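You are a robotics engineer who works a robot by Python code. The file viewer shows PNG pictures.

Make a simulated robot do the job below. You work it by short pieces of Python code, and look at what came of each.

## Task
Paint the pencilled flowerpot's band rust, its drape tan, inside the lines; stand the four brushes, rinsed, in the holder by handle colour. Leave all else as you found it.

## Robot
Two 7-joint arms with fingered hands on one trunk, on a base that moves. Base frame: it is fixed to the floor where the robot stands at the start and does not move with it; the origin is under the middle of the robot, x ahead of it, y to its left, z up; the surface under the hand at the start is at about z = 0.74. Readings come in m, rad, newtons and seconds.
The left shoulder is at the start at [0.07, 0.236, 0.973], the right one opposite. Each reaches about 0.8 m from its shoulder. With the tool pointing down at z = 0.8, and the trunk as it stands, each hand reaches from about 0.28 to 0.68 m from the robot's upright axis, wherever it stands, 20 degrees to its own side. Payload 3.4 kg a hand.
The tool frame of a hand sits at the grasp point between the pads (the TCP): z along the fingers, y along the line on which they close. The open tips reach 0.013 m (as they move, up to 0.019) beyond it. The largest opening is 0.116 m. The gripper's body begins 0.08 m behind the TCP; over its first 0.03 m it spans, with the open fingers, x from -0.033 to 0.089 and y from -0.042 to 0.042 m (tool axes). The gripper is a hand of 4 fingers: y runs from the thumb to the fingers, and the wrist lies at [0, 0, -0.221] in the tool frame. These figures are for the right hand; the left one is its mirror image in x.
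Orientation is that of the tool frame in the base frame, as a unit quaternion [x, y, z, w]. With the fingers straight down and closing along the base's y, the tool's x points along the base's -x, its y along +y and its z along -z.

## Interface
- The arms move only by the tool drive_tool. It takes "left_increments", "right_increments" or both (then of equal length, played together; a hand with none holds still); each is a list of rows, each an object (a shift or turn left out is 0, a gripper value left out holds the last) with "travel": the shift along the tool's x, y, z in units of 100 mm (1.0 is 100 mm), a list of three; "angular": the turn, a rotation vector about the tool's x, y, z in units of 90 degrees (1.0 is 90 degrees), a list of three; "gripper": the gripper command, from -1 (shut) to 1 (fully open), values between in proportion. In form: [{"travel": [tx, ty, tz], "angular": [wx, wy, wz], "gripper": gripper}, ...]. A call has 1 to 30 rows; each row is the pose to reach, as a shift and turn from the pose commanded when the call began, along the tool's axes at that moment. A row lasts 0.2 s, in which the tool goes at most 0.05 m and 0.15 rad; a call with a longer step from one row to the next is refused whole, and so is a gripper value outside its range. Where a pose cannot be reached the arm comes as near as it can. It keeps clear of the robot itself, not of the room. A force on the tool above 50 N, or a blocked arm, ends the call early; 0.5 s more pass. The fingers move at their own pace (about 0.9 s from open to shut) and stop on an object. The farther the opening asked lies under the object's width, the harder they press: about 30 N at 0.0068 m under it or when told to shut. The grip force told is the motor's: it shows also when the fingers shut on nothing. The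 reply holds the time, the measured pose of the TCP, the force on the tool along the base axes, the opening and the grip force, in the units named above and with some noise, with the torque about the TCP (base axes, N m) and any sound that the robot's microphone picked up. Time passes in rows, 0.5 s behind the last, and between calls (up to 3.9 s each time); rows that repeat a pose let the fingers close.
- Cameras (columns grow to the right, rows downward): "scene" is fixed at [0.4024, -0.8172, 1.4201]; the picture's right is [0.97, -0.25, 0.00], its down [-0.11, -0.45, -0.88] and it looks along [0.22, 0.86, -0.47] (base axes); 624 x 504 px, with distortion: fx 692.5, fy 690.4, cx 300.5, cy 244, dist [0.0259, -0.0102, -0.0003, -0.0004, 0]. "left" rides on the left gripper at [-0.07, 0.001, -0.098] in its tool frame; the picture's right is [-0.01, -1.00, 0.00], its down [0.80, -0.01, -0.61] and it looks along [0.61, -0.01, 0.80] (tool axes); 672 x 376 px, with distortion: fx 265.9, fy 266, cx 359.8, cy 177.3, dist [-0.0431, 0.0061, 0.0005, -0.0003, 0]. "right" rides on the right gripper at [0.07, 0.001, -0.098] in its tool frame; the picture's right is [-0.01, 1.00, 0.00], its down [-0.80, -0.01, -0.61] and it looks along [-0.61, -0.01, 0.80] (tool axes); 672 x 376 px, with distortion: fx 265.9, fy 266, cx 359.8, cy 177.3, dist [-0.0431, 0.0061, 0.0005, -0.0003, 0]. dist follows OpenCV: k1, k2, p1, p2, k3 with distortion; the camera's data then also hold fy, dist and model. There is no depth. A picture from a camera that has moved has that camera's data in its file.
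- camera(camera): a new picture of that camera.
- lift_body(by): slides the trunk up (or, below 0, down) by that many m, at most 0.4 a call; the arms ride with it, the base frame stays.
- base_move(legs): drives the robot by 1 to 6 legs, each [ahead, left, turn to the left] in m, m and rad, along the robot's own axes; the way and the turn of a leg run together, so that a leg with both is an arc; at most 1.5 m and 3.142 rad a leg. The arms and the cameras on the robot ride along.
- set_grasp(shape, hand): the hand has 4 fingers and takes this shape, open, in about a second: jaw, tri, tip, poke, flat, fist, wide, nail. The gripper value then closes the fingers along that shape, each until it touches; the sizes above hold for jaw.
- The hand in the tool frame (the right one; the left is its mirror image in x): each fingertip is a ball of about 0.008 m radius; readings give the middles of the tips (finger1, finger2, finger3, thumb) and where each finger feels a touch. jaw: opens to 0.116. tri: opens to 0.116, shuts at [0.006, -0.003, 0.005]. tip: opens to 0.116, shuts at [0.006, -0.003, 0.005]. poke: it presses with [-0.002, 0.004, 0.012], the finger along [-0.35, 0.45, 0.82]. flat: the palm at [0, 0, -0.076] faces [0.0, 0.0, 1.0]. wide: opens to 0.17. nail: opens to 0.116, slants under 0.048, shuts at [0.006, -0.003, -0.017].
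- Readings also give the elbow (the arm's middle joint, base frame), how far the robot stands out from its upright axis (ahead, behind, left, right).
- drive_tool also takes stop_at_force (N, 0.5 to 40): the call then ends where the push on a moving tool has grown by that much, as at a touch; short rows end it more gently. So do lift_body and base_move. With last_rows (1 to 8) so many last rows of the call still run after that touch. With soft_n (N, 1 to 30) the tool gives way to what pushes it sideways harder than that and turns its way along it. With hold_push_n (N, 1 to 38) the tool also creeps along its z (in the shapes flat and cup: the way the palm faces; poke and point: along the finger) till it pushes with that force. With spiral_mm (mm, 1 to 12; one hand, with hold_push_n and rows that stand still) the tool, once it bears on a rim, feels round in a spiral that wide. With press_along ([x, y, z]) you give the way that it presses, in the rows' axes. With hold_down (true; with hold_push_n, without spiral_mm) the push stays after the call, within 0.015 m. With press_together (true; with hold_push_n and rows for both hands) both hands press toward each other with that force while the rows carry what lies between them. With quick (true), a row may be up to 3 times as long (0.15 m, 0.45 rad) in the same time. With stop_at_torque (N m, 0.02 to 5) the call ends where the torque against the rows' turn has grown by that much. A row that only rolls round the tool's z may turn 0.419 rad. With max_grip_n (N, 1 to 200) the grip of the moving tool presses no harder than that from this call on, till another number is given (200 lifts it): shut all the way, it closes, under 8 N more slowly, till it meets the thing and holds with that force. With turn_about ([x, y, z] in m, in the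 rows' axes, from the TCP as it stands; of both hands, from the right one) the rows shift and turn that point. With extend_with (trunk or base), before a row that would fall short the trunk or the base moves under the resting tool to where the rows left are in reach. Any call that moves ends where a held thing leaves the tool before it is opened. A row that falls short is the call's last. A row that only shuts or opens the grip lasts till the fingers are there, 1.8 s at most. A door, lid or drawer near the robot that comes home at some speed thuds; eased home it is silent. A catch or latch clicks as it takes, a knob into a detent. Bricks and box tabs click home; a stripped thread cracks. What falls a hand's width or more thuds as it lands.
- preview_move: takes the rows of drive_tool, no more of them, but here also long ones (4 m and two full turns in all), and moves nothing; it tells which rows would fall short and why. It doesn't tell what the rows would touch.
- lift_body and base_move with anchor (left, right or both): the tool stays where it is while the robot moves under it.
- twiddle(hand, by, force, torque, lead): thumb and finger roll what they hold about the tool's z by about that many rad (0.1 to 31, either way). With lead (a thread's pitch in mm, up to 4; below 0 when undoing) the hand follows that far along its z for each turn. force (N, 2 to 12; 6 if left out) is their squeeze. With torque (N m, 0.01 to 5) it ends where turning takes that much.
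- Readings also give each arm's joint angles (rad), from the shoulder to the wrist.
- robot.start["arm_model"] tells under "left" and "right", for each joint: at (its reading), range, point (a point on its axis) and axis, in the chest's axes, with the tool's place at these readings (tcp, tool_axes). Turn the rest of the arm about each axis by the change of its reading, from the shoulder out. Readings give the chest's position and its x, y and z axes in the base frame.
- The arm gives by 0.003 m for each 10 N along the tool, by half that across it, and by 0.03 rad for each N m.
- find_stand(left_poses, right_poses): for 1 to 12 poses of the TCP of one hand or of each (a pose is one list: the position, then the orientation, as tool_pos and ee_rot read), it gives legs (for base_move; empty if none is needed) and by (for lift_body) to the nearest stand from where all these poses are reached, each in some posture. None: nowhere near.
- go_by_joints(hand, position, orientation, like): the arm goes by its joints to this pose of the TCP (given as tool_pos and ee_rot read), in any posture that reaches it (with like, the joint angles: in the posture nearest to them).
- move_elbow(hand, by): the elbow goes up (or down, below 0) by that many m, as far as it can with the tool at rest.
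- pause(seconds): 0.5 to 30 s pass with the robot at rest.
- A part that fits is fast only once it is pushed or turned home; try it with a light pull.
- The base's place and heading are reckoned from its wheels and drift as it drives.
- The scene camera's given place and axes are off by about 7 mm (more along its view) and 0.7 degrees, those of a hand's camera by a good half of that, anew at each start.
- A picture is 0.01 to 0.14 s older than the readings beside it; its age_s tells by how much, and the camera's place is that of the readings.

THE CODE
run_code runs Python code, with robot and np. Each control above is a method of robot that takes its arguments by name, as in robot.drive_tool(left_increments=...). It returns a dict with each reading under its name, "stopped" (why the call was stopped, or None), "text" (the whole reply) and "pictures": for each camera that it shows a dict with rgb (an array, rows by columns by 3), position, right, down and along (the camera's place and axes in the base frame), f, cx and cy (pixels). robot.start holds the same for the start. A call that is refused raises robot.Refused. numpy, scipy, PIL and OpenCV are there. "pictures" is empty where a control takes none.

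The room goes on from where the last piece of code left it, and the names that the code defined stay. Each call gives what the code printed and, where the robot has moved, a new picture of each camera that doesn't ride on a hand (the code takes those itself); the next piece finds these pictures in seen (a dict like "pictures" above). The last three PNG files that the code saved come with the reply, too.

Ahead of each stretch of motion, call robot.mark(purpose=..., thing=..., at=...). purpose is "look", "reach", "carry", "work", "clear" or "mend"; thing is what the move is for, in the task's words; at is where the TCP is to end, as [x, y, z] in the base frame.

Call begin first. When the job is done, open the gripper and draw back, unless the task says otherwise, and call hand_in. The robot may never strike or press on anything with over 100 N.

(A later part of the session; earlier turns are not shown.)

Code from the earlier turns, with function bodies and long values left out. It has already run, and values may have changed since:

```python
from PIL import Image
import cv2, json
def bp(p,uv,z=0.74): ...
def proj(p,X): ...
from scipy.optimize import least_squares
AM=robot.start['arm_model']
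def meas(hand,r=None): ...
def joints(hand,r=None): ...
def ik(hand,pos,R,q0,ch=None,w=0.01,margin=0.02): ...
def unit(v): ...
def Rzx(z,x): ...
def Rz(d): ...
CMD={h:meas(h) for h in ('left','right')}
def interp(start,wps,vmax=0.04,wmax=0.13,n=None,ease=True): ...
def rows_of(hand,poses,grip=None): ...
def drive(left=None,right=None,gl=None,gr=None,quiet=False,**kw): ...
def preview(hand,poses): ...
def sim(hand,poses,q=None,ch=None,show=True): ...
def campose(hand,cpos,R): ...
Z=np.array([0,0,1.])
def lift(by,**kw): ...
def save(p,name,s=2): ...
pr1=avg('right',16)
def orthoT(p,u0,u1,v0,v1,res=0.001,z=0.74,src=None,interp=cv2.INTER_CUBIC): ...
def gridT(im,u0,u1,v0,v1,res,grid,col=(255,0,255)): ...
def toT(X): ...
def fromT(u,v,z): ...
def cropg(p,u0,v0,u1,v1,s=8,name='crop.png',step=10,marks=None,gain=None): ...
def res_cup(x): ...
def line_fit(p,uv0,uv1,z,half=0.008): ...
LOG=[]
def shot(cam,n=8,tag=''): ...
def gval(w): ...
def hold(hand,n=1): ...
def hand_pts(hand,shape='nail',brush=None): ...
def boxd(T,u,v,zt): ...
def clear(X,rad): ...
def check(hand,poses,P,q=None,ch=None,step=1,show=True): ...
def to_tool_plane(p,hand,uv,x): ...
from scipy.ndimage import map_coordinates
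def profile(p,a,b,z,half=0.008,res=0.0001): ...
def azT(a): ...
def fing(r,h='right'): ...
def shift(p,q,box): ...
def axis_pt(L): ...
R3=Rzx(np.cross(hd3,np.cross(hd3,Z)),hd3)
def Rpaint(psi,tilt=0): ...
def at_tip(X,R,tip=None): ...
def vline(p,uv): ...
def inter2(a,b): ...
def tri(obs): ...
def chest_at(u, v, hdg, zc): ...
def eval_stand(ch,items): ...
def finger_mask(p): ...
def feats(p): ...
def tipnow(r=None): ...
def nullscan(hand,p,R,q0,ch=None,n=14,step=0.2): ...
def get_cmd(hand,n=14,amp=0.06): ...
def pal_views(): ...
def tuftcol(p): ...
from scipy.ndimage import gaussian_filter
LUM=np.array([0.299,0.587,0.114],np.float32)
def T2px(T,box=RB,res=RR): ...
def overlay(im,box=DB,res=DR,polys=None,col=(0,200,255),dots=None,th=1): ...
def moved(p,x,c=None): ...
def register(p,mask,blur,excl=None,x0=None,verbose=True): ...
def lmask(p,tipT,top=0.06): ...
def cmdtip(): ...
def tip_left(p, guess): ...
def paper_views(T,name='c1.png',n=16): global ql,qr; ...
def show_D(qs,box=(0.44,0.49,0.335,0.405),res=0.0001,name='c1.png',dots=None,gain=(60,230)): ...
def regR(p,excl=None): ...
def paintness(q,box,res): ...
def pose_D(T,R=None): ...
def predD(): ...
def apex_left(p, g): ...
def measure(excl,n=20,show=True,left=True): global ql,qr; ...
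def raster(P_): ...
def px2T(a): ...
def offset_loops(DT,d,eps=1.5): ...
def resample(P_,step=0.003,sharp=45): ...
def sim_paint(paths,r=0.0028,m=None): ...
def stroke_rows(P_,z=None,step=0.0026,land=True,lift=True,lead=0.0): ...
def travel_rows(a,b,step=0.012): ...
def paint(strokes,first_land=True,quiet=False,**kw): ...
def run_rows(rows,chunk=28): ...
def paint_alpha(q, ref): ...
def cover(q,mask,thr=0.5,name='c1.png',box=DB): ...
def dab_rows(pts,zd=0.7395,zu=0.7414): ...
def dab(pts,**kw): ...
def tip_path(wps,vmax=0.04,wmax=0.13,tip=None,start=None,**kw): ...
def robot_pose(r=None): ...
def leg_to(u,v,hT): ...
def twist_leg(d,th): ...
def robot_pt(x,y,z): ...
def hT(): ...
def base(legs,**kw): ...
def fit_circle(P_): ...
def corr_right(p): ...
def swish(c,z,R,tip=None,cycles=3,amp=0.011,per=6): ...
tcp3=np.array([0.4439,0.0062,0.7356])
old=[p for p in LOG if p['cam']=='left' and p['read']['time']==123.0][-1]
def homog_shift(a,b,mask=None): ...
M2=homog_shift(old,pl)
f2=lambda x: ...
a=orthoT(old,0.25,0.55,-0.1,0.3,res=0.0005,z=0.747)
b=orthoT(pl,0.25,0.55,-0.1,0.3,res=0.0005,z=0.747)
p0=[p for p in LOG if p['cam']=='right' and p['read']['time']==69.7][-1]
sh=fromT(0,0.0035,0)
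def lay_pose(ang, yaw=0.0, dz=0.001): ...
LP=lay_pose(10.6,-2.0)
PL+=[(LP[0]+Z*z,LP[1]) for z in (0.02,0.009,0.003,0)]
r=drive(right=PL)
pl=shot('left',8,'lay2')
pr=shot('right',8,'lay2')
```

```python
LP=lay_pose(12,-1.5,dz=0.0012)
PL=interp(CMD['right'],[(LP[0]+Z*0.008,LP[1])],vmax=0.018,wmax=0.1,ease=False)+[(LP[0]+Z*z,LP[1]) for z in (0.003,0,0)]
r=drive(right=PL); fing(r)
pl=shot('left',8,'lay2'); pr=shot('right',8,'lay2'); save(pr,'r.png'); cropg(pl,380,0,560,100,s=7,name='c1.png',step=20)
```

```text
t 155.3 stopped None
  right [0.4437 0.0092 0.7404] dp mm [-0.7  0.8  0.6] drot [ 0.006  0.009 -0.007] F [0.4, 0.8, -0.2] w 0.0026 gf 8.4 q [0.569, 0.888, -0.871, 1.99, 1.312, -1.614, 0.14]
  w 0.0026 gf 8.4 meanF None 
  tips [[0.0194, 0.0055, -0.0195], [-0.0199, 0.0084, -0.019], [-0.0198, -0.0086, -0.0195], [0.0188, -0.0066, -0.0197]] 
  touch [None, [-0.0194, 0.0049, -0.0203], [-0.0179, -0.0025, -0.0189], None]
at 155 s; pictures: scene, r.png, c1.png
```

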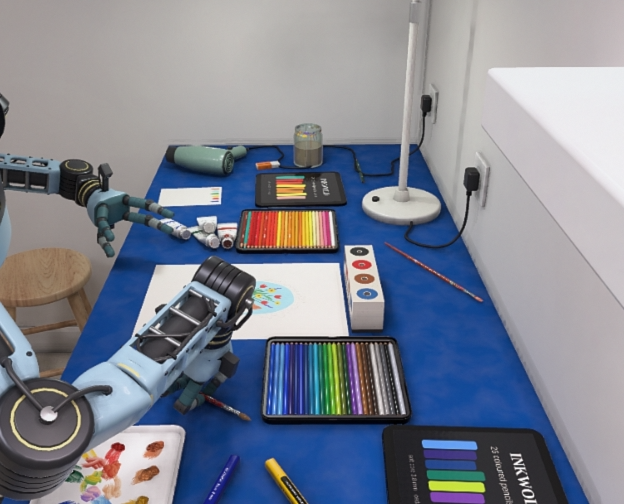

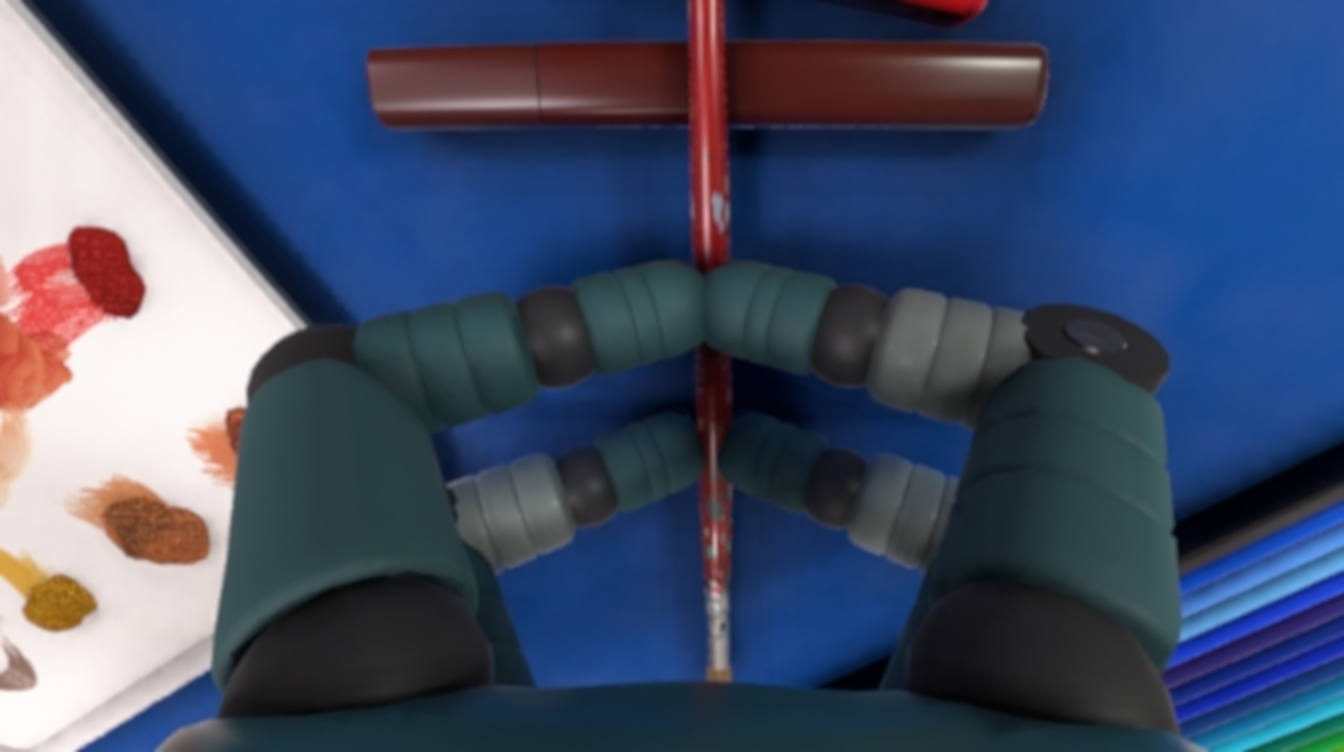

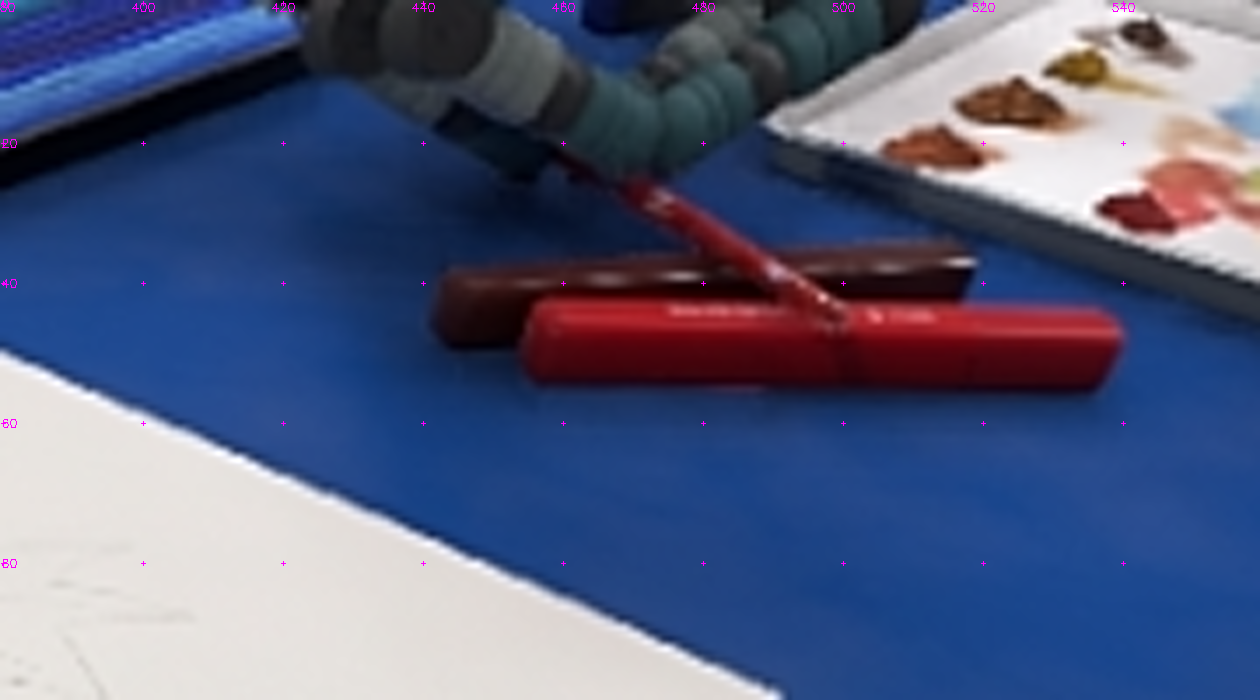

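```python
G=(tcp3+sh,R3)
P=hold('right',1)+interp(CMD['right'],[G],n=3,ease=False)
r=drive(right=P,gr=gval(0.016)); fing(r)
pr=shot('right',12,'lay2 open'); pl=shot('left',8,'lay2'); save(pr,'r.png')
oldo=[p for p in LOG if p['cam']=='right' and 49<p['read']['time']<53]
print([(p['tag'],p['read']['time']) for p in oldo])
ims=[cv2.resize(np.clip(p['rgbf'][0:345,300:410]*1.3,0,255).astype(np.uint8),None,fx=3,fy=3,interpolation=cv2.INTER_CUBIC) for p in oldo[-3:]+[pr]]
Image.fromarray(np.hstack(ims)).save('c1.png')
```

```text
t 157.9 stopped None
  right [0.4451 0.0093 0.7361] dp mm [ 0.3 -0.3  0.5] drot [ 0.     0.005 -0.009] F [0.2, -0.8, 1.0] w 0.0155 gf 0.0 q [0.59, 0.871, -0.958, 2.107, 1.077, -1.646, 0.255]
  w 0.0155 gf 0.0 meanF None 
  tips [[0.0182, 0.0161, -0.017], [-0.0193, 0.0153, -0.0164], [-0.0189, -0.0168, -0.0172], [0.0193, -0.0154, -0.0176]] 
  touch None
[('rest open', 50.3), ('regrip open', 51.6), ('regrip shut', 52.9), ('regrip shut', 52.9)]
at 158 s; pictures: scene, r.png, c1.png
```

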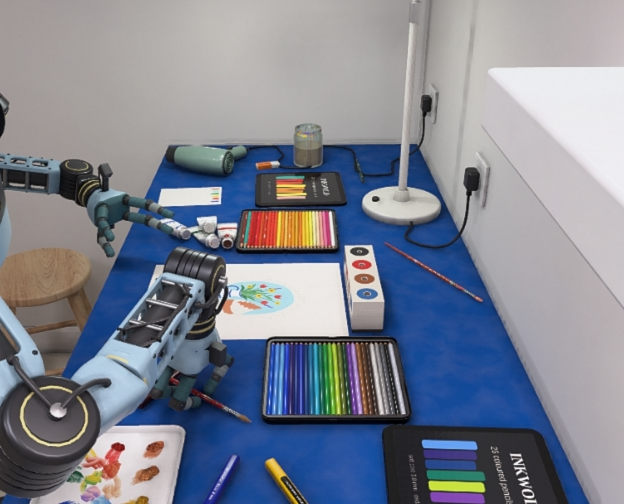

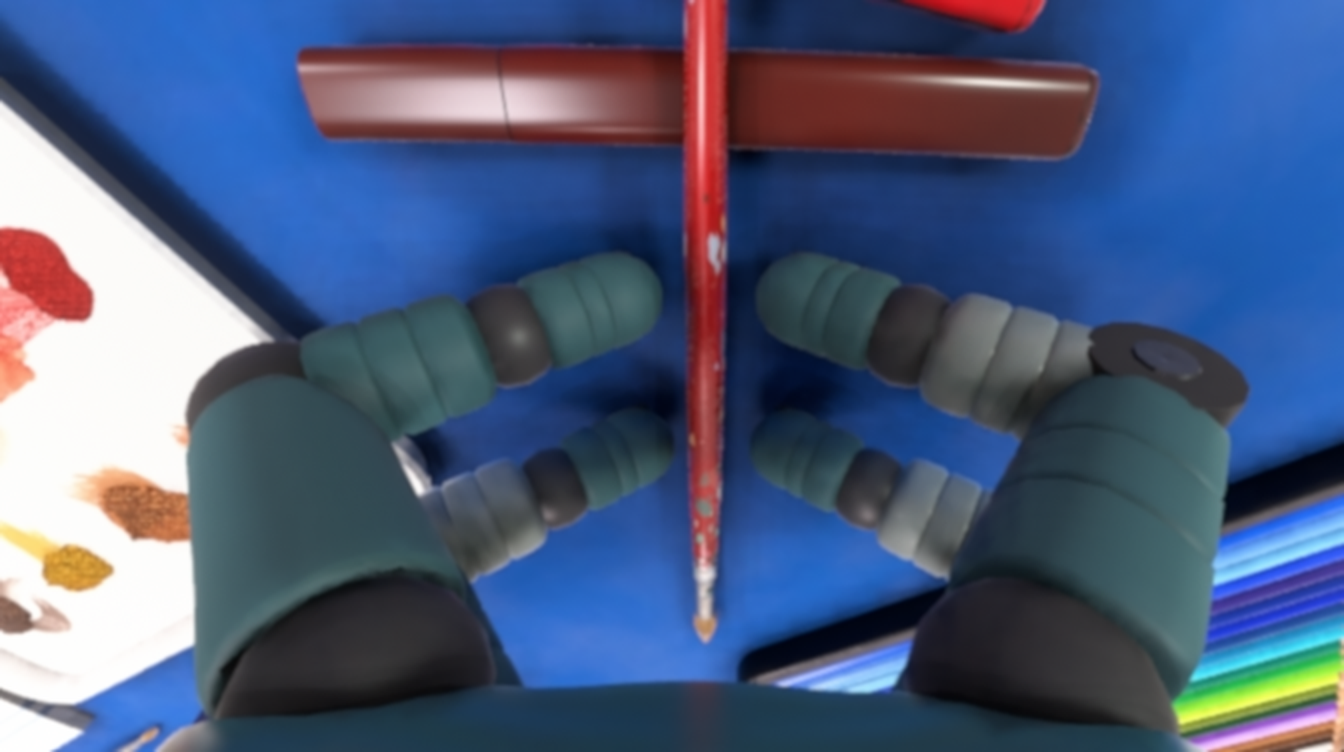

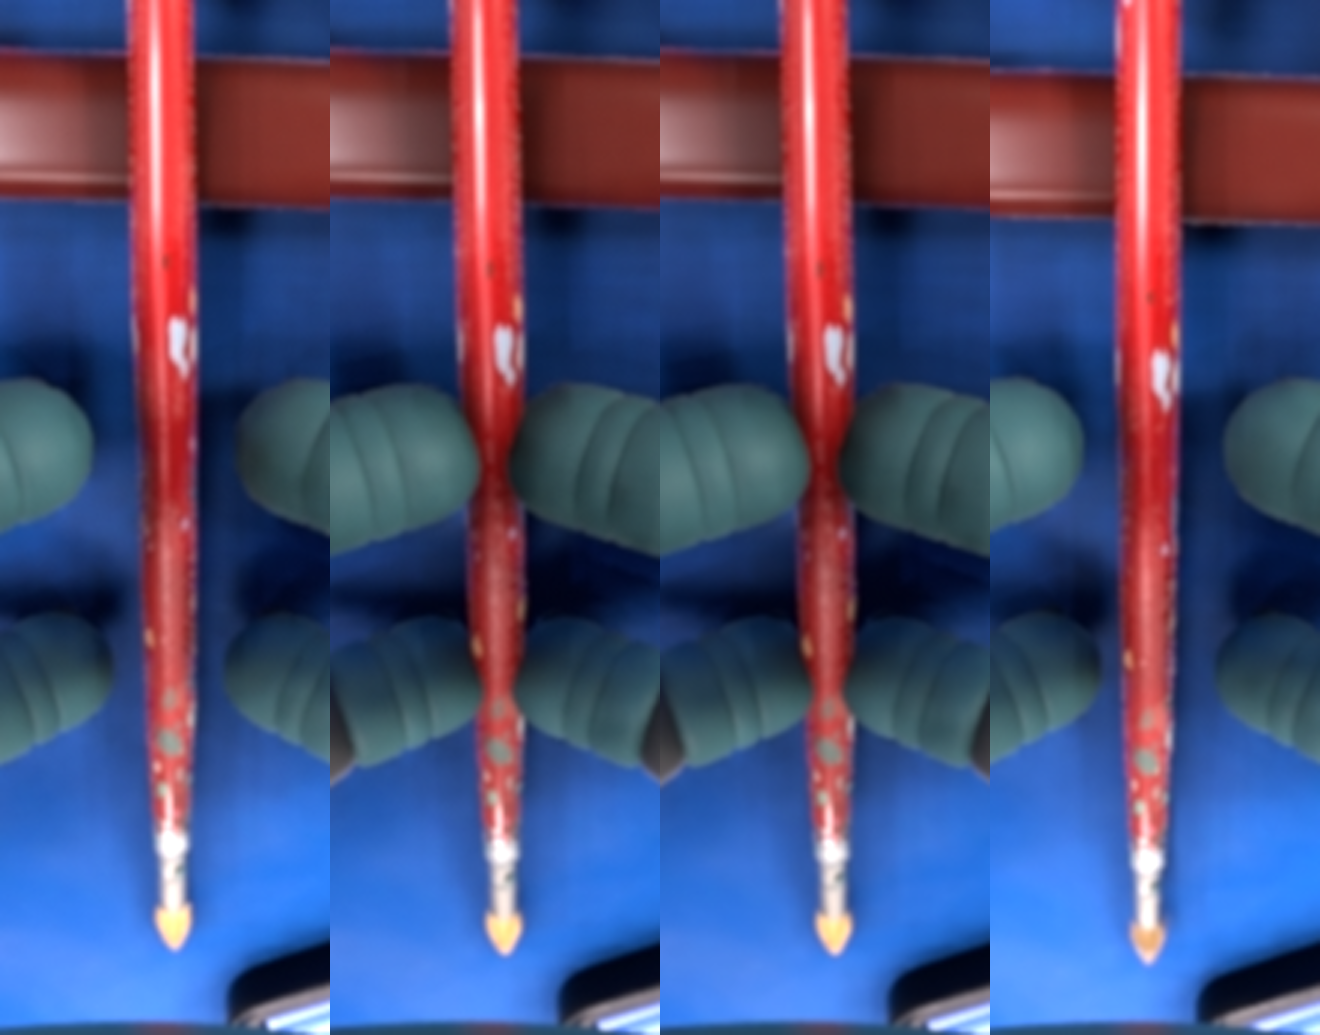

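```python
pg=oldo[1]  # open, just before the good grip
CAMP=np.array([0.07,0.001,-0.098])
def tool_proj(p,Xt):
    tp,tR=meas('right',p['read']); return proj(p,tp+np.atleast_2d(Xt)@tR.T)
def strip(p,x):
    xs=np.arange(-0.108,0.058,0.0004); ys=np.arange(-0.002,0.00201,0.0005)
    X,Y=np.meshgrid(xs,ys,indexing='ij'); zz=-0.0215+x[2]+x[3]*X-0.002*np.clip((X+0.06)/0.06,0,1)
    Pt=np.stack([X+x[0],Y-0.0015+x[1]+x[4]*X,zz],-1).reshape(-1,3); uv=tool_proj(p,Pt)
    return np.stack([map_coordinates(p['rgbf'][...,c],[uv[:,1],uv[:,0]],order=3) for c in range(3)],-1).reshape(len(xs),len(ys),3)
def rel(p,ref,x0):
    a=np.log(strip(ref,np.zeros(5))+20); hp=lambda a:gaussian_filter(a,(2,0,0))-gaussian_filter(a,(20,0,0)).mean(1,keepdims=True)
    A=hp(a); f=lambda x:(hp(np.log(strip(p,x*np.array([1e-3,1e-3,1e-3,1e-2,1e-2]))+20))-A).ravel()
    s=least_squares(f,x0,diff_step=None,jac=lambda z:np.stack([(f(z+np.eye(5)[i]*0.05)-f(z-np.eye(5)[i]*0.05))/0.1 for i in range(5)],1),loss='soft_l1',f_scale=0.1); return s.x,np.std(s.fun),np.std(A)
print(rel(pr,pg,np.array([-3.5,-1,0,0,2.2])))
print(rel(oldo[2],pg,np.zeros(5)))
```

```text
(array([-0.0797, -1.8742, -2.3315, -0.3055,  1.9787]), np.float32(0.060281374), np.float32(0.22011949))
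(array([ 0.4104, -0.2143, -2.2237, -1.0616, -0.3738]), np.float32(0.08846882), np.float32(0.22011949))
at 158 s; pictures: none, as the robot has not moved
```

```python
box=(0.34,0.44,0.07,0.21)
a=orthoT(pg,*box,res=0.0002,z=0.752,src=np.ascontiguousarray(pg['rgbf'])).astype(np.float32); b=orthoT(pr,*box,res=0.0002,z=0.752,src=np.ascontiguousarray(pr['rgbf'])).astype(np.float32)
Image.fromarray(np.clip(np.hstack([a,b]),0,255).astype(np.uint8)).save('c1.png')
def mlen(p):
    a0=np.array([0.421,0.193]); a1=np.array([0.362,0.090]); d=unit(a1-a0); n=np.array([-d[1],d[0]])
    s=np.arange(-0.02,0.14,0.0001); out=[]
    for o in np.arange(-0.008,0.0081,0.001):
        X=np.array([fromT(*(a0+d*t+n*o),0.752) for t in s]); uv=proj(p,X)
        c=np.stack([map_coordinates(p['rgbf'][...,k],[uv[:,1],uv[:,0]],order=1) for k in range(3)],1); m=gaussian_filter(c[:,0]-c[:,2],3)>-30
        k=np.nonzero(m)[0]
        if len(k)>900: out.append((o,s[k[0]],s[k[-1]],s[k[-1]]-s[k[0]]))
    return np.round(np.array(out)*1000,1)
print(mlen(pg)); print(mlen(pr)); print(pg['position'],pr['position'],pg['along'],pr['along'])
```

```text
[[ -8.   -0.5 119.3 119.8]
 [ -7.   -1.  119.3 120.3]
 [ -6.   -1.2 119.2 120.4]
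 [ -5.   -1.3 119.2 120.5]
 [ -4.   -1.3 118.9 120.2]
 [ -3.   -1.2 118.1 119.3]
 [ -2.   -1.1 108.8 109.9]
 [ -1.   -1.1  92.2  93.3]]
[[ -8.    1.8 122.3 120.5]
 [ -7.    1.6 122.3 120.7]
 [ -6.    1.5 122.3 120.8]
 [ -5.    1.4 122.1 120.7]
 [ -4.    1.4 121.7 120.3]
 [ -3.    1.5 115.3 113.8]
 [ -2.    1.6 102.5 100.9]]
[0.4032 0.0481 0.8398] [0.4048 0.0517 0.8398] [ 0.3646 -0.3698 -0.8546] [ 0.3572 -0.3701 -0.8576]
at 158 s; pictures: c1.png
```

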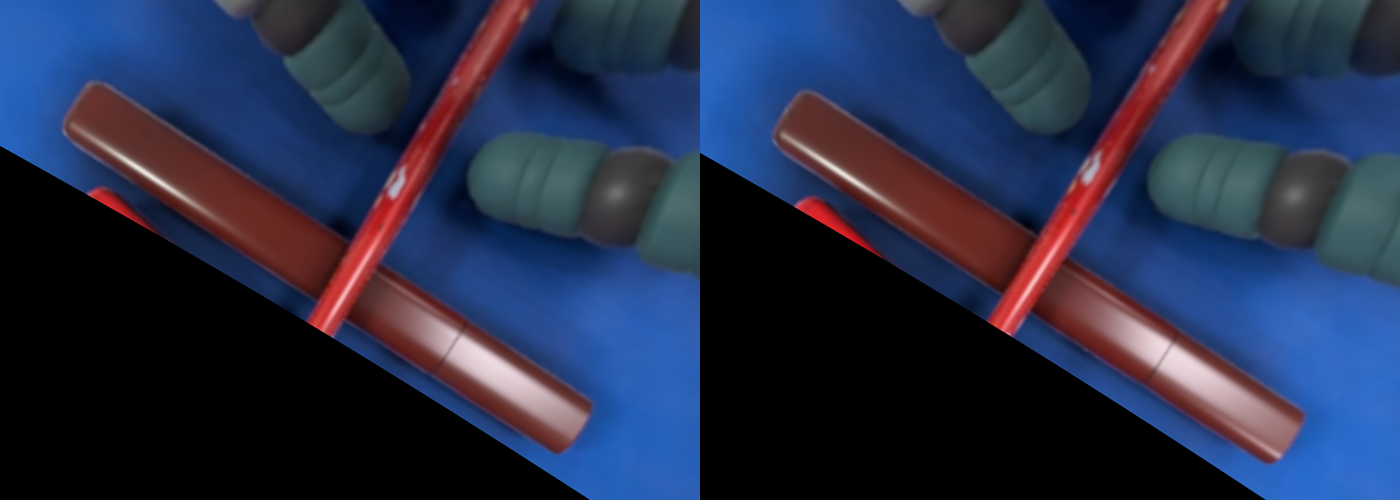

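```python
p,R=CMD['right']; G=(p+R@np.array([-0.0015,-0.0009,0.0001]),R@Rz(1.2))
r=drive(right=[G,G,G],gr=[gval(0.016),gval(0.016),-1],max_grip_n=7); fing(r)
pr=shot('right',12,'regrip2 shut')
ims=[cv2.resize(np.clip(p['rgbf'][0:345,300:410]*1.3,0,255).astype(np.uint8),None,fx=3,fy=3,interpolation=cv2.INTER_CUBIC) for p in oldo[-1:]+[pr]]
Image.fromarray(np.hstack(ims)).save('c1.png')
```

```text
t 159.3 stopped None
  right [0.4471 0.0092 0.7351] dp mm [ 1.9  1.3 -0.2] drot [ 0.002  0.001 -0.003] F [0.4, -0.2, 0.4] w 0.0033 gf 6.7 q [0.586, 0.873, -0.955, 2.105, 1.077, -1.642, 0.267]
  w 0.0033 gf 6.7 meanF [0.16, -0.02, 0.24] 
  tips [[0.0187, 0.01, -0.0178], [-0.0187, 0.0094, -0.0186], [-0.0191, -0.0099, -0.0172], [0.0198, -0.0094, -0.0175]] 
  touch [[0.0186, 0.0044, -0.018], [-0.0191, 0.0033, -0.0172], [-0.0194, -0.0037, -0.0181], [0.0176, -0.0029, -0.0177]]
at 159 s; pictures: scene, c1.png
```

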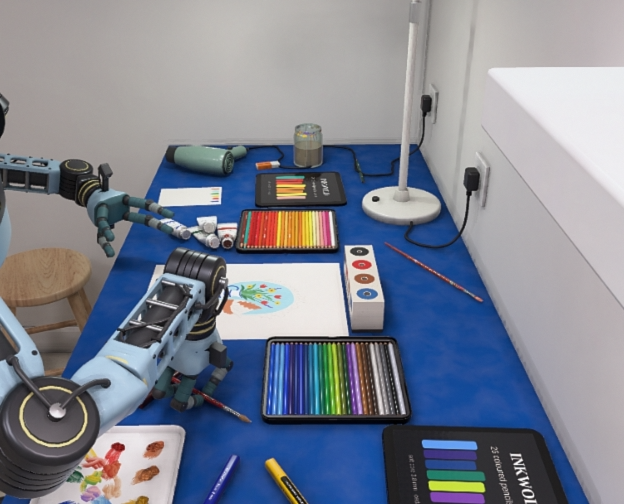

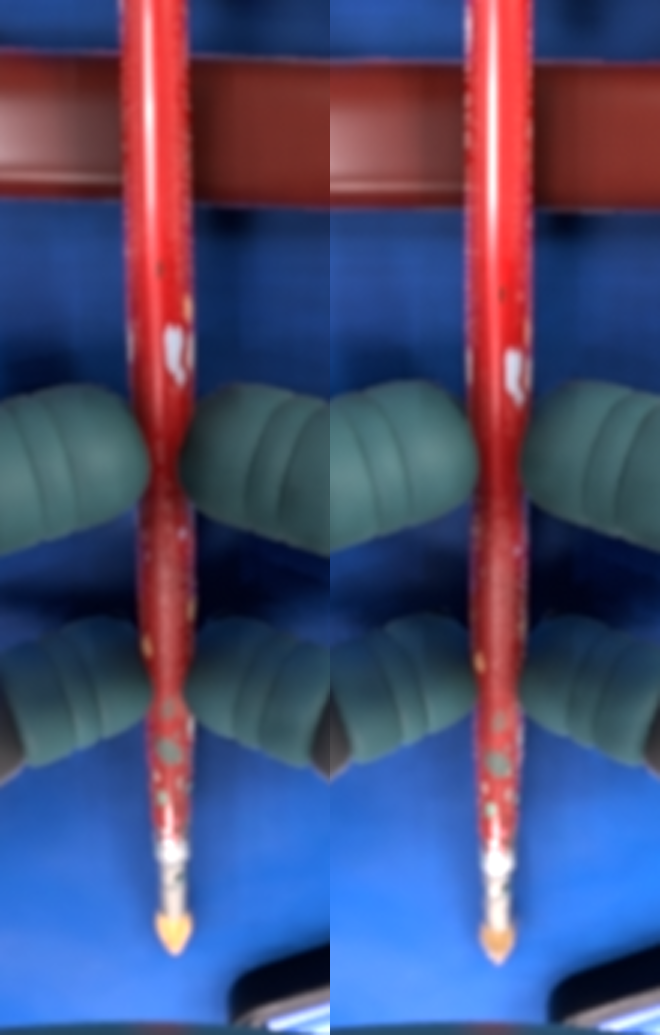

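```python
for i,p in enumerate(LOG[:30]): print(i,p['cam'],p['tag'],p['read']['time'],np.round(toT(p['position']),2),end=' | ')
cands=[]
for i,p in enumerate(LOG):
    if p['cam']!='right': continue
    uv=proj(p,np.array([fromT(0.36,-0.28,0.745)]))[0] if proj(p,np.array([fromT(0.36,-0.28,0.745)])).ndim>1 else proj(p,fromT(0.36,-0.28,0.745))
    d=(fromT(0.36,-0.28,0.745)-p['position'])
    if d@p['along']>0 and 0<uv[0]<672 and 0<uv[1]<300: cands.append((i,np.round(uv),round(np.linalg.norm(d),2)))
print(cands)
```

```text
0 right hover red 9.0 [ 0.55 -0.33  0.88] | 1 right low red 10.6 [ 0.55 -0.33  0.83] | 2 right shut red 14.7 [ 0.55 -0.33  0.83] | 3 right lift red 16.3 [ 0.55 -0.33  0.86] | 4 left drawing 16.3 [0.43 0.34 0.94] | 5 right handover red 22.8 [0.47 0.01 0.96] | 6 left handover red 22.8 [0.41 0.24 0.98] | 7 right hover red 2 27.3 [0.43 0.08 0.86] | 8 left post 27.3 [0.24 0.56 0.91] | 9 right shut red 2 31.4 [0.43 0.08 0.83] | 10 right shut red 3 32.6 [0.43 0.08 0.83] | 11 right lift a 33.8 [0.43 0.08 0.83] | 12 right lift b 34.8 [0.43 0.08 0.83] | 13 right lift b 34.8 [0.43 0.08 0.83] | 14 right lift c 46.8 [0.43 0.08 0.83] | 15 right rest 48.9 [0.4  0.13 0.85] | 16 left rest 48.9 [0.24 0.56 0.91] | 17 right rest open 50.3 [0.4  0.13 0.85] | 18 left rest 50.3 [0.24 0.56 0.91] | 19 right regrip open 51.6 [0.38 0.15 0.84] | 20 right regrip shut 52.9 [0.38 0.15 0.84] | 21 left rest 52.9 [0.24 0.56 0.91] | 22 right regrip shut 52.9 [0.38 0.15 0.84] | 23 right regrip lifted 54.2 [0.38 0.15 0.88] | 24 left post before base move 54.2 [0.24 0.56 0.91] | 25 right after base 59.0 [0.38 0.14 0.88] | 26 left post after base move 59.0 [0.24 0.55 0.91] | 27 right over rust 63.3 [ 0.37 -0.06  0.95] | 28 left over rust 63.3 [0.24 0.55 0.91] | 29 scene over rust 63.3 [ 0.59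 -0.69  1.42] | []
at 159 s; pictures: none, as the robot has not moved
```

```python
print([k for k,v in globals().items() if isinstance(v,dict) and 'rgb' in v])
save(LOG[0],'r.png')
st=robot.start['pictures']; print(st.keys())
for k in [k for k,v in list(globals().items()) if isinstance(v,dict) and 'rgb' in v]:
    v=globals()[k]
    if v['rgb'].shape[1]==672:
        d=(fromT(0.36,-0.28,0.745)-v['position']); uv=np.ravel(proj(v,fromT(0.36,-0.28,0.745)))
        if d@v['along']>0 and 0<uv[0]<672 and 0<uv[1]<376: print(k,np.round(toT(v['position']),2),np.round(uv))
```

```text
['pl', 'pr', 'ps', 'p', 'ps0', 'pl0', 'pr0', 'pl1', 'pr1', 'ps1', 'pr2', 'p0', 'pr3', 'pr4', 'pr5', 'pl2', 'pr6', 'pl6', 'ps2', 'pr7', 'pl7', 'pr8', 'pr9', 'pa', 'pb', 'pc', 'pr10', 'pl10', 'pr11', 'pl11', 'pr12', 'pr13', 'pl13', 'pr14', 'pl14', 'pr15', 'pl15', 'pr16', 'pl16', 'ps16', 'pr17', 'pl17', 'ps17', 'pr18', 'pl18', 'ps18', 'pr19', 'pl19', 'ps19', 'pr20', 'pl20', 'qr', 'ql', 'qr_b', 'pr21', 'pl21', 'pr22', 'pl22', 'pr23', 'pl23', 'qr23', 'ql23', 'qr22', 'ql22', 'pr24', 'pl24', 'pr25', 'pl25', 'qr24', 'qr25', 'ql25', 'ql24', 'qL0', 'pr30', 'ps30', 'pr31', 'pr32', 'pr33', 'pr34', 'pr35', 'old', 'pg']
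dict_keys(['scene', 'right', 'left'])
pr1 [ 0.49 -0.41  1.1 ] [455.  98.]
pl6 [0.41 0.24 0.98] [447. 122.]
at 159 s; pictures: r.png
```

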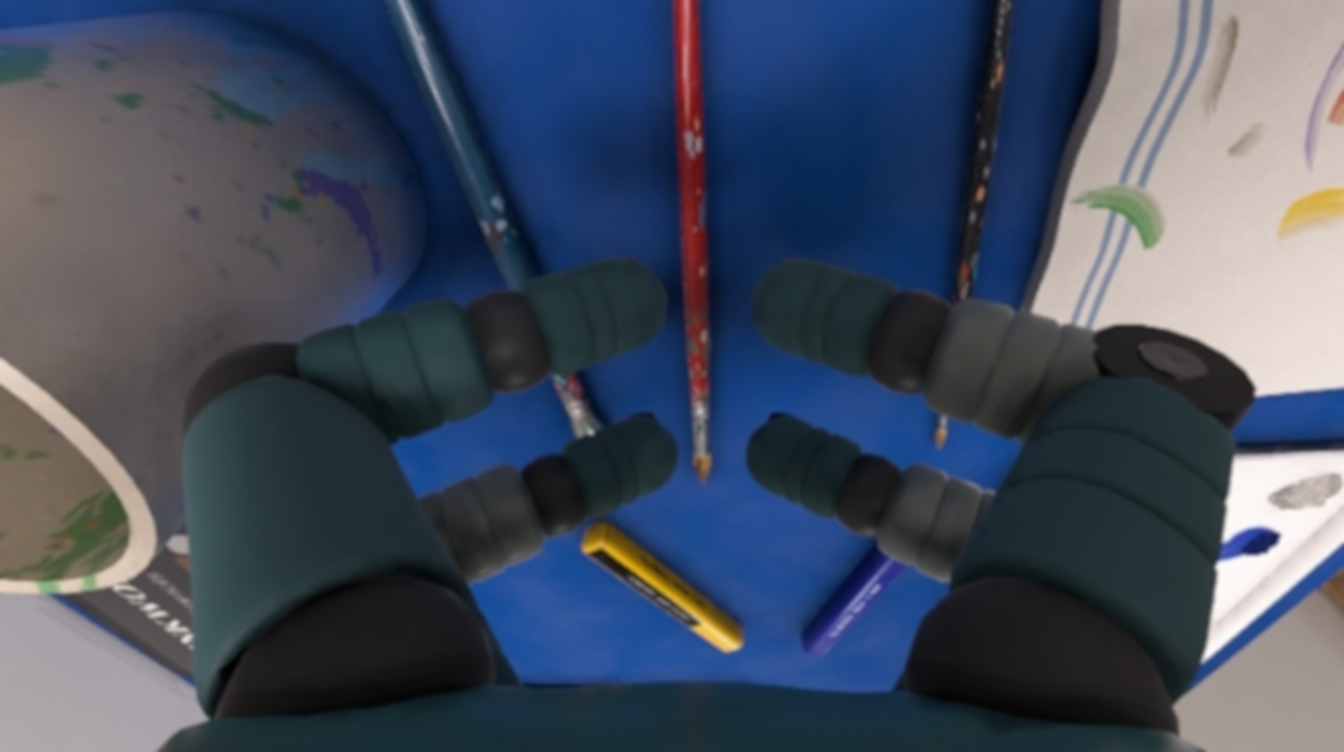

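```python
box=(0.22,0.78,-0.42,0.1)
o=orthoT(pr1,*box,res=0.0005,z=0.744); Image.fromarray(gridT(o,*box,0.0005,0.05)).save('c1.png'); save(pr1,'r.png')
```

```text
at 159 s; pictures: c1.png, r.png
```

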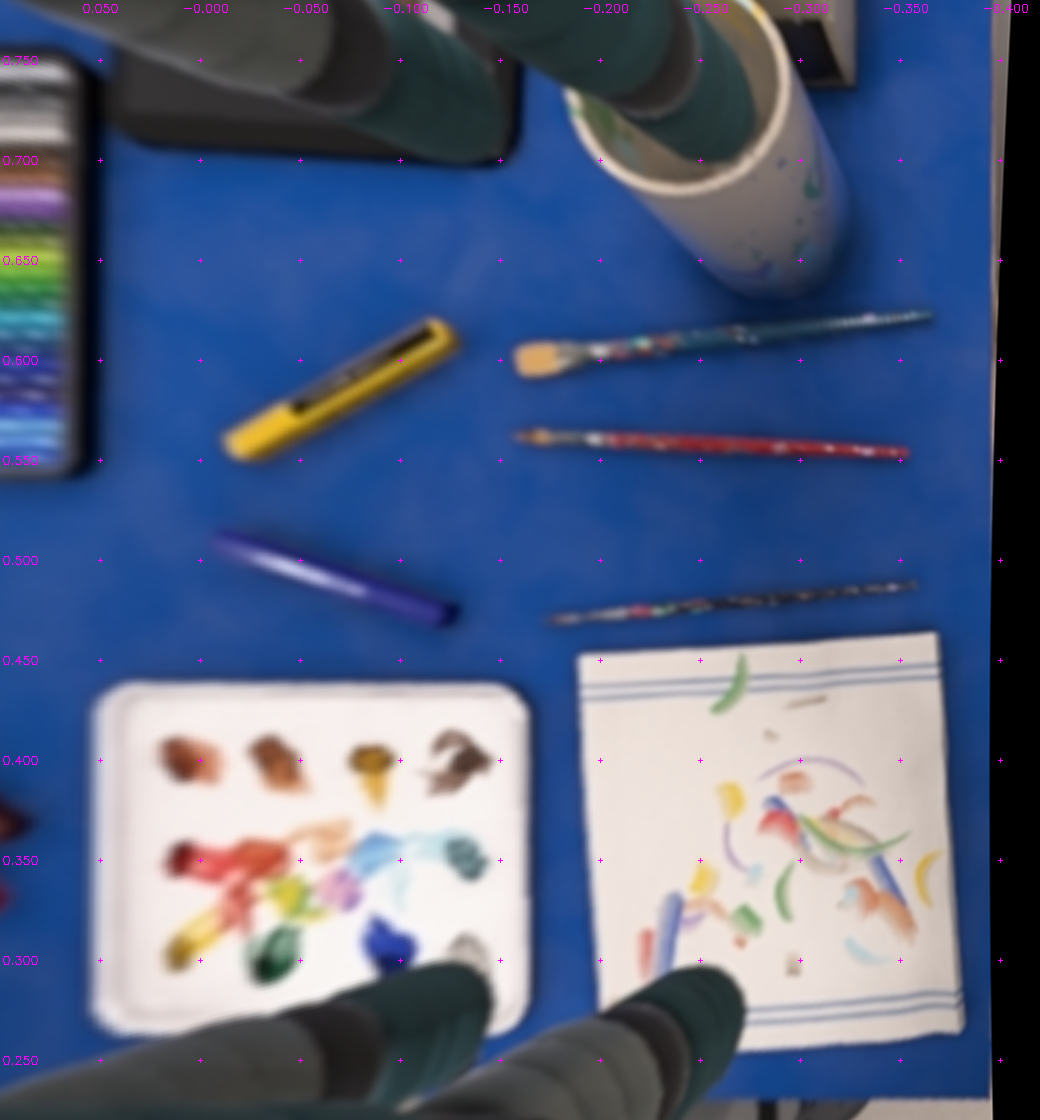

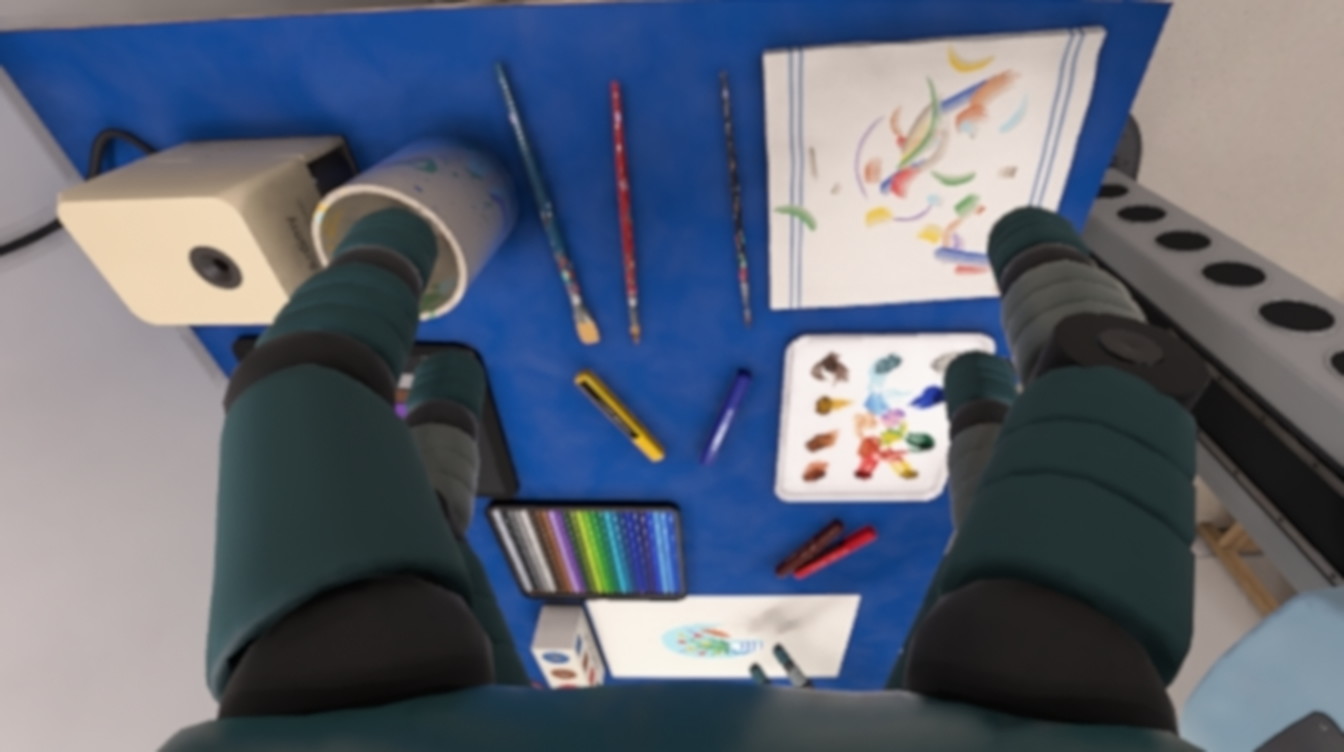

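```python
TIP=np.array([-0.107,0,-0.0185])
rg=np.array(AM['right']['range'])
def marg(q): return float(np.min(np.minimum(q-rg[:,0],rg[:,1]-q)))
def run_ik(P,q=None,ch=None,hand='right'):
    q=joints(hand) if q is None else q; m=9; e=0; dq=0; Q=[]
    rg=np.array(AM[hand]['range'])
    for p,R in P:
        q2,e1,e2=ik(hand,p,R,q,ch); dq=max(dq,np.abs(q2-q).max()); q=q2; m=min(m,float(np.min(np.minimum(q-rg[:,0],rg[:,1]-q)))); e=max(e,e1,e2*0.1); Q.append(q)
    return q,round(m,2),round(e,4),round(dq,2)
up=(CMD['right'][0]+Z*0.04,CMD['right'][1])
for psi in (20,40,60,80,100):
    for tilt in (40,55):
        R=Rpaint(psi,tilt); P=interp(CMD['right'],[up,at_tip(fromT(0.41,-0.22,0.775),R),at_tip(fromT(0.41,-0.22,0.745),R),at_tip(fromT(0.40,-0.15,0.775),R),at_tip(fromT(0.397,-0.028,0.775),R),at_tip(fromT(0.397,-0.028,0.745),R)],vmax=0.04,wmax=0.14)
        q,m,e,dq=run_ik(P); print(psi,tilt,len(P),np.round(q,2),m,e,dq,preview('right',P[:30])[:60].replace('\n',' '))
```

```text
20 40 25 [-0.42  2.07 -0.55  2.49  2.56  0.73  0.79] 0.02 0.0344 0.38 right hand would fall short: row 21, 22, 23, 24, 25 (row 21:
20 55 25 [-0.61  2.55 -0.29  2.49  2.84  0.6   1.09] 0.02 0.0094 0.26 right hand would fall short: row 23, 24, 25 (row 23: joint 2
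40 40 23 [-0.01  1.99 -0.87  2.49  2.37  0.36  0.63] 0.02 0.0172 0.38 right hand would fall short: row 21, 22, 23 (row 21: joint 4
40 55 23 [-0.59  2.55 -0.25  2.49  2.68  0.47  0.97] 0.02 0.005 0.27 right hand would fall short: row 21, 22 (row 21: joint 4 at 
60 40 21 [ 0.43  1.93 -1.2   2.48  2.39 -0.01  0.33] 0.02 0.0031 0.31 right hand would fall short: row 20 (row 20: joint 4 at its 
60 55 20 [-0.53  2.39 -0.27  2.46  2.42  0.23  0.8 ] 0.02 0.0004 0.35 every row is in reach right fingertips at the last pose, as 
80 40 19 [ 0.51  1.88 -1.2   2.38  2.54 -0.37 -0.01] 0.02 0.0 0.23 every row is in reach right fingertips at the last pose, as 
80 55 18 [ 0.24  1.73 -0.8   2.43  1.56 -0.52  1.06] 0.05 0.0 0.33 every row is in reach right fingertips at the last pose, as 
100 40 17 [ 0.49  1.8  -1.11  2.28  2.46 -0.7  -0.12] 0.11 0.0 0.26 every row is in reach right fingertips at the last pose, as 
100 55 16 [ 0.43  1.68 -0.96  2.39  1.8  -0.72  0.56] 0.09 0.0 0.25 every row is in reach right fingertips at the last pose, as
at 159 s; pictures: scene
```

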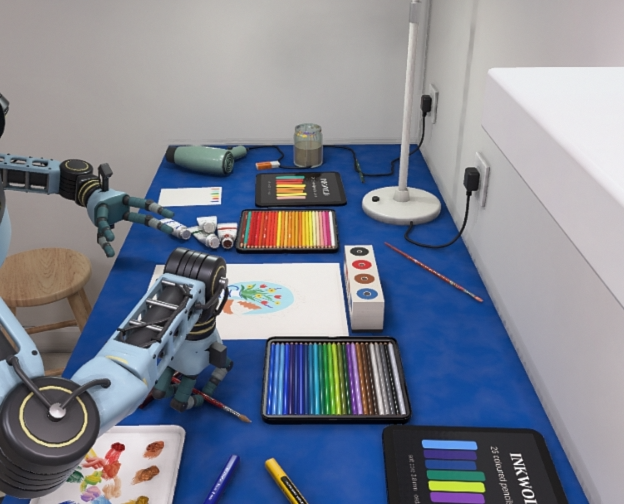

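```python
RG=Rpaint(105,46)
P=[(CMD['right'][0]+Z*0.008,CMD['right'][1])]+interp((CMD['right'][0]+Z*0.008,CMD['right'][1]),[(CMD['right'][0]+Z*0.045,CMD['right'][1]),at_tip(fromT(0.425,-0.16,0.79),RG),at_tip(fromT(0.41,-0.232,0.755),RG)],vmax=0.036,wmax=0.13)
print(len(P),preview('right',P)[:60]); q=check('right',P,hand_pts('right',brush=(-0.107,0.092,-0.018)),show=False)
robot.mark(purpose='work',thing='blot the rinsed red brush on the rag',at=[float(x) for x in P[-1][0]])
r=drive(right=P); fing(r)
pr=shot('right',12,'over rag'); pl=shot('left',8,'over rag'); save(pr,'r.png'); cropg(pr,320,280,400,350,s=10,name='c1.png')
```

```text
13 every row is in reach
right fingertips at the last pose, as 
worst {'table': 0.006, 'cup': 0.187, 'sharp': 0.266, 'holder': 0.229, 'wall': 0.404}
t 163.2 stopped None
  right [ 0.3379 -0.2341  0.8176] dp mm [-1.4  1.6  1.6] drot [ 0.004  0.008 -0.004] F [0.2, -0.5, -1.2] w 0.0038 gf 6.7 q [0.56, 2.011, -1.302, 1.861, 2.649, -1.169, -0.66]
  w 0.0038 gf 6.7 meanF None 
  tips [[0.0187, 0.0095, -0.0178], [-0.0197, 0.009, -0.019], [-0.019, -0.0088, -0.0183], [0.0198, -0.0094, -0.0175]] 
  touch [[0.0191, 0.0039, -0.0181], [-0.0197, 0.003, -0.0193], [-0.0188, -0.0038, -0.018], [0.0171, -0.0031, -0.0182]]
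at 163 s; pictures: scene, r.png, c1.png
```

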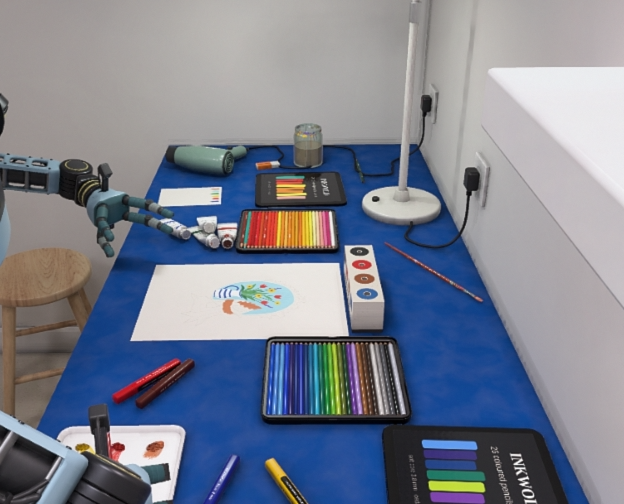

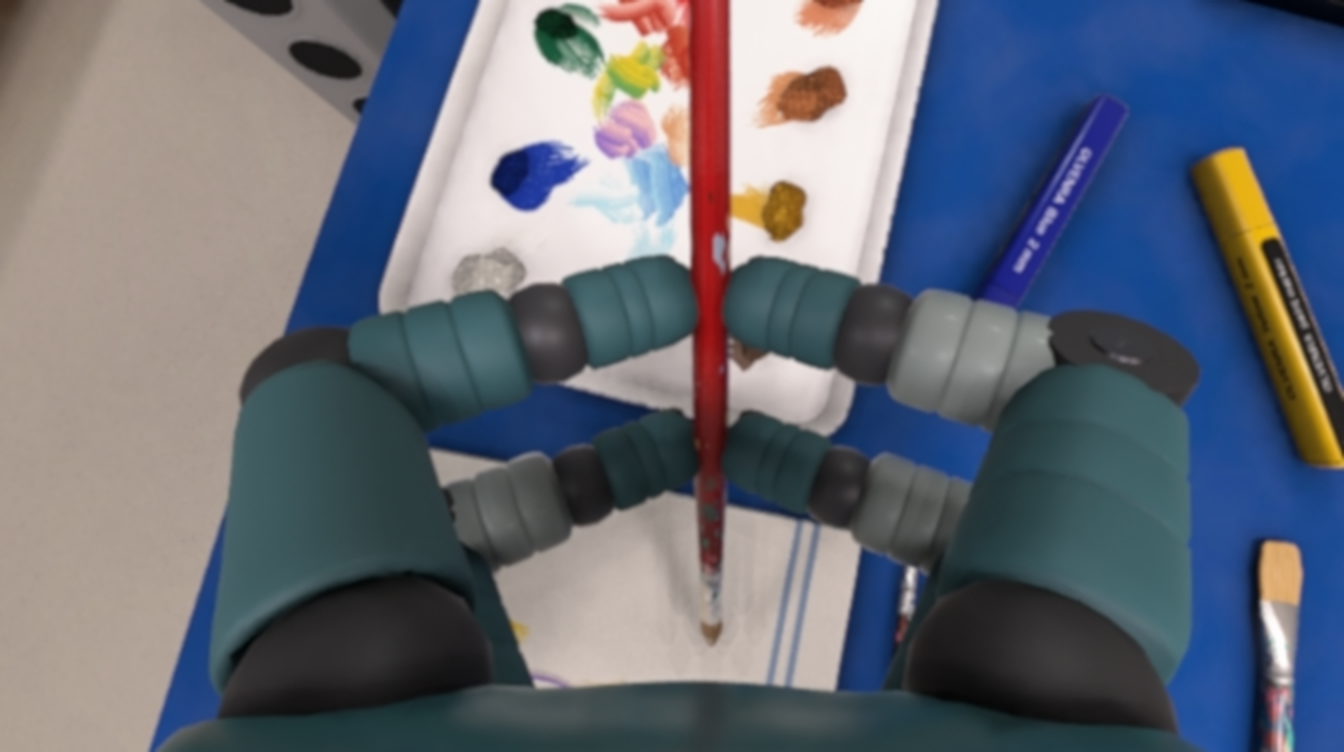

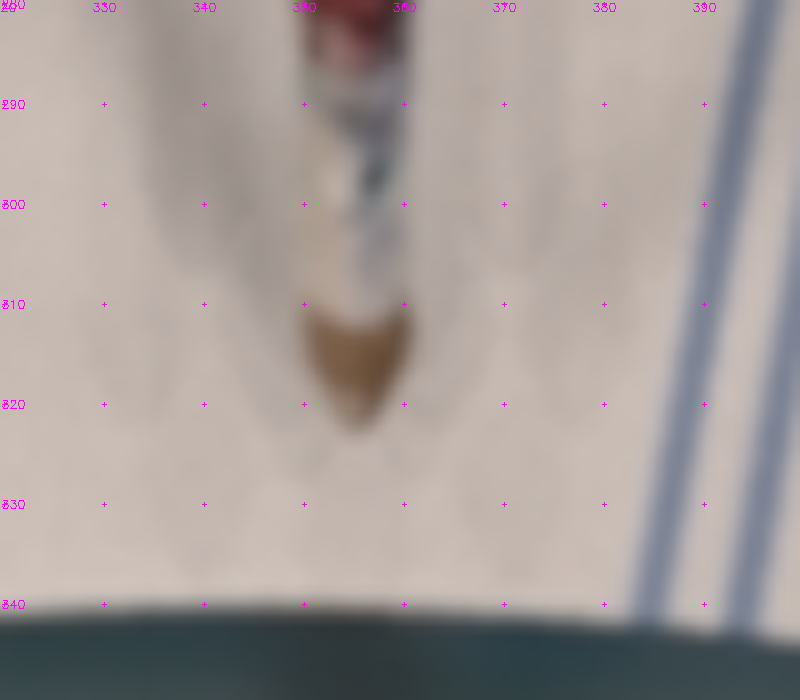

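```python
P=[at_tip(fromT(0.41,-0.232+d,z),RG) for d,z in ((0,0.750),(0.0005,0.747),(0.001,0.7455),(0.002,0.7445),(0.003,0.744),(0.003,0.744),(0.003,0.744))]
r=drive(right=P,stop_at_force=1.5); fing(r)
pa=pr; pr=shot('right',12,'on rag')
ims=[cv2.resize(np.clip((p['rgbf'][280:345,320:395]-80)*2,0,255).astype(np.uint8),None,fx=10,fy=10,interpolation=cv2.INTER_CUBIC) for p in (pa,pr)]
Image.fromarray(np.hstack(ims)).save('c1.png')
```

```text
t 164.8 stopped None
  right [ 0.3392 -0.2317  0.8043] dp mm [-0.8  1.1 -0.7] drot [ 0.004  0.008 -0.004] F [-0.2, 0.1, 0.1] w 0.0036 gf 7.4 q [0.553, 1.981, -1.316, 1.854, 2.641, -1.141, -0.665]
  w 0.0036 gf 7.4 meanF [0.11, -0.09, 0.03] 
  tips [[0.0187, 0.0095, -0.0178], [-0.0188, 0.0089, -0.0185], [-0.019, -0.0088, -0.0183], [0.0198, -0.0094, -0.0175]] 
  touch [[0.0188, 0.0042, -0.0177], [-0.0197, 0.0024, -0.0179], [-0.0191, -0.0043, -0.0181], [0.0185, -0.0024, -0.0179]]
at 165 s; pictures: scene, c1.png
```

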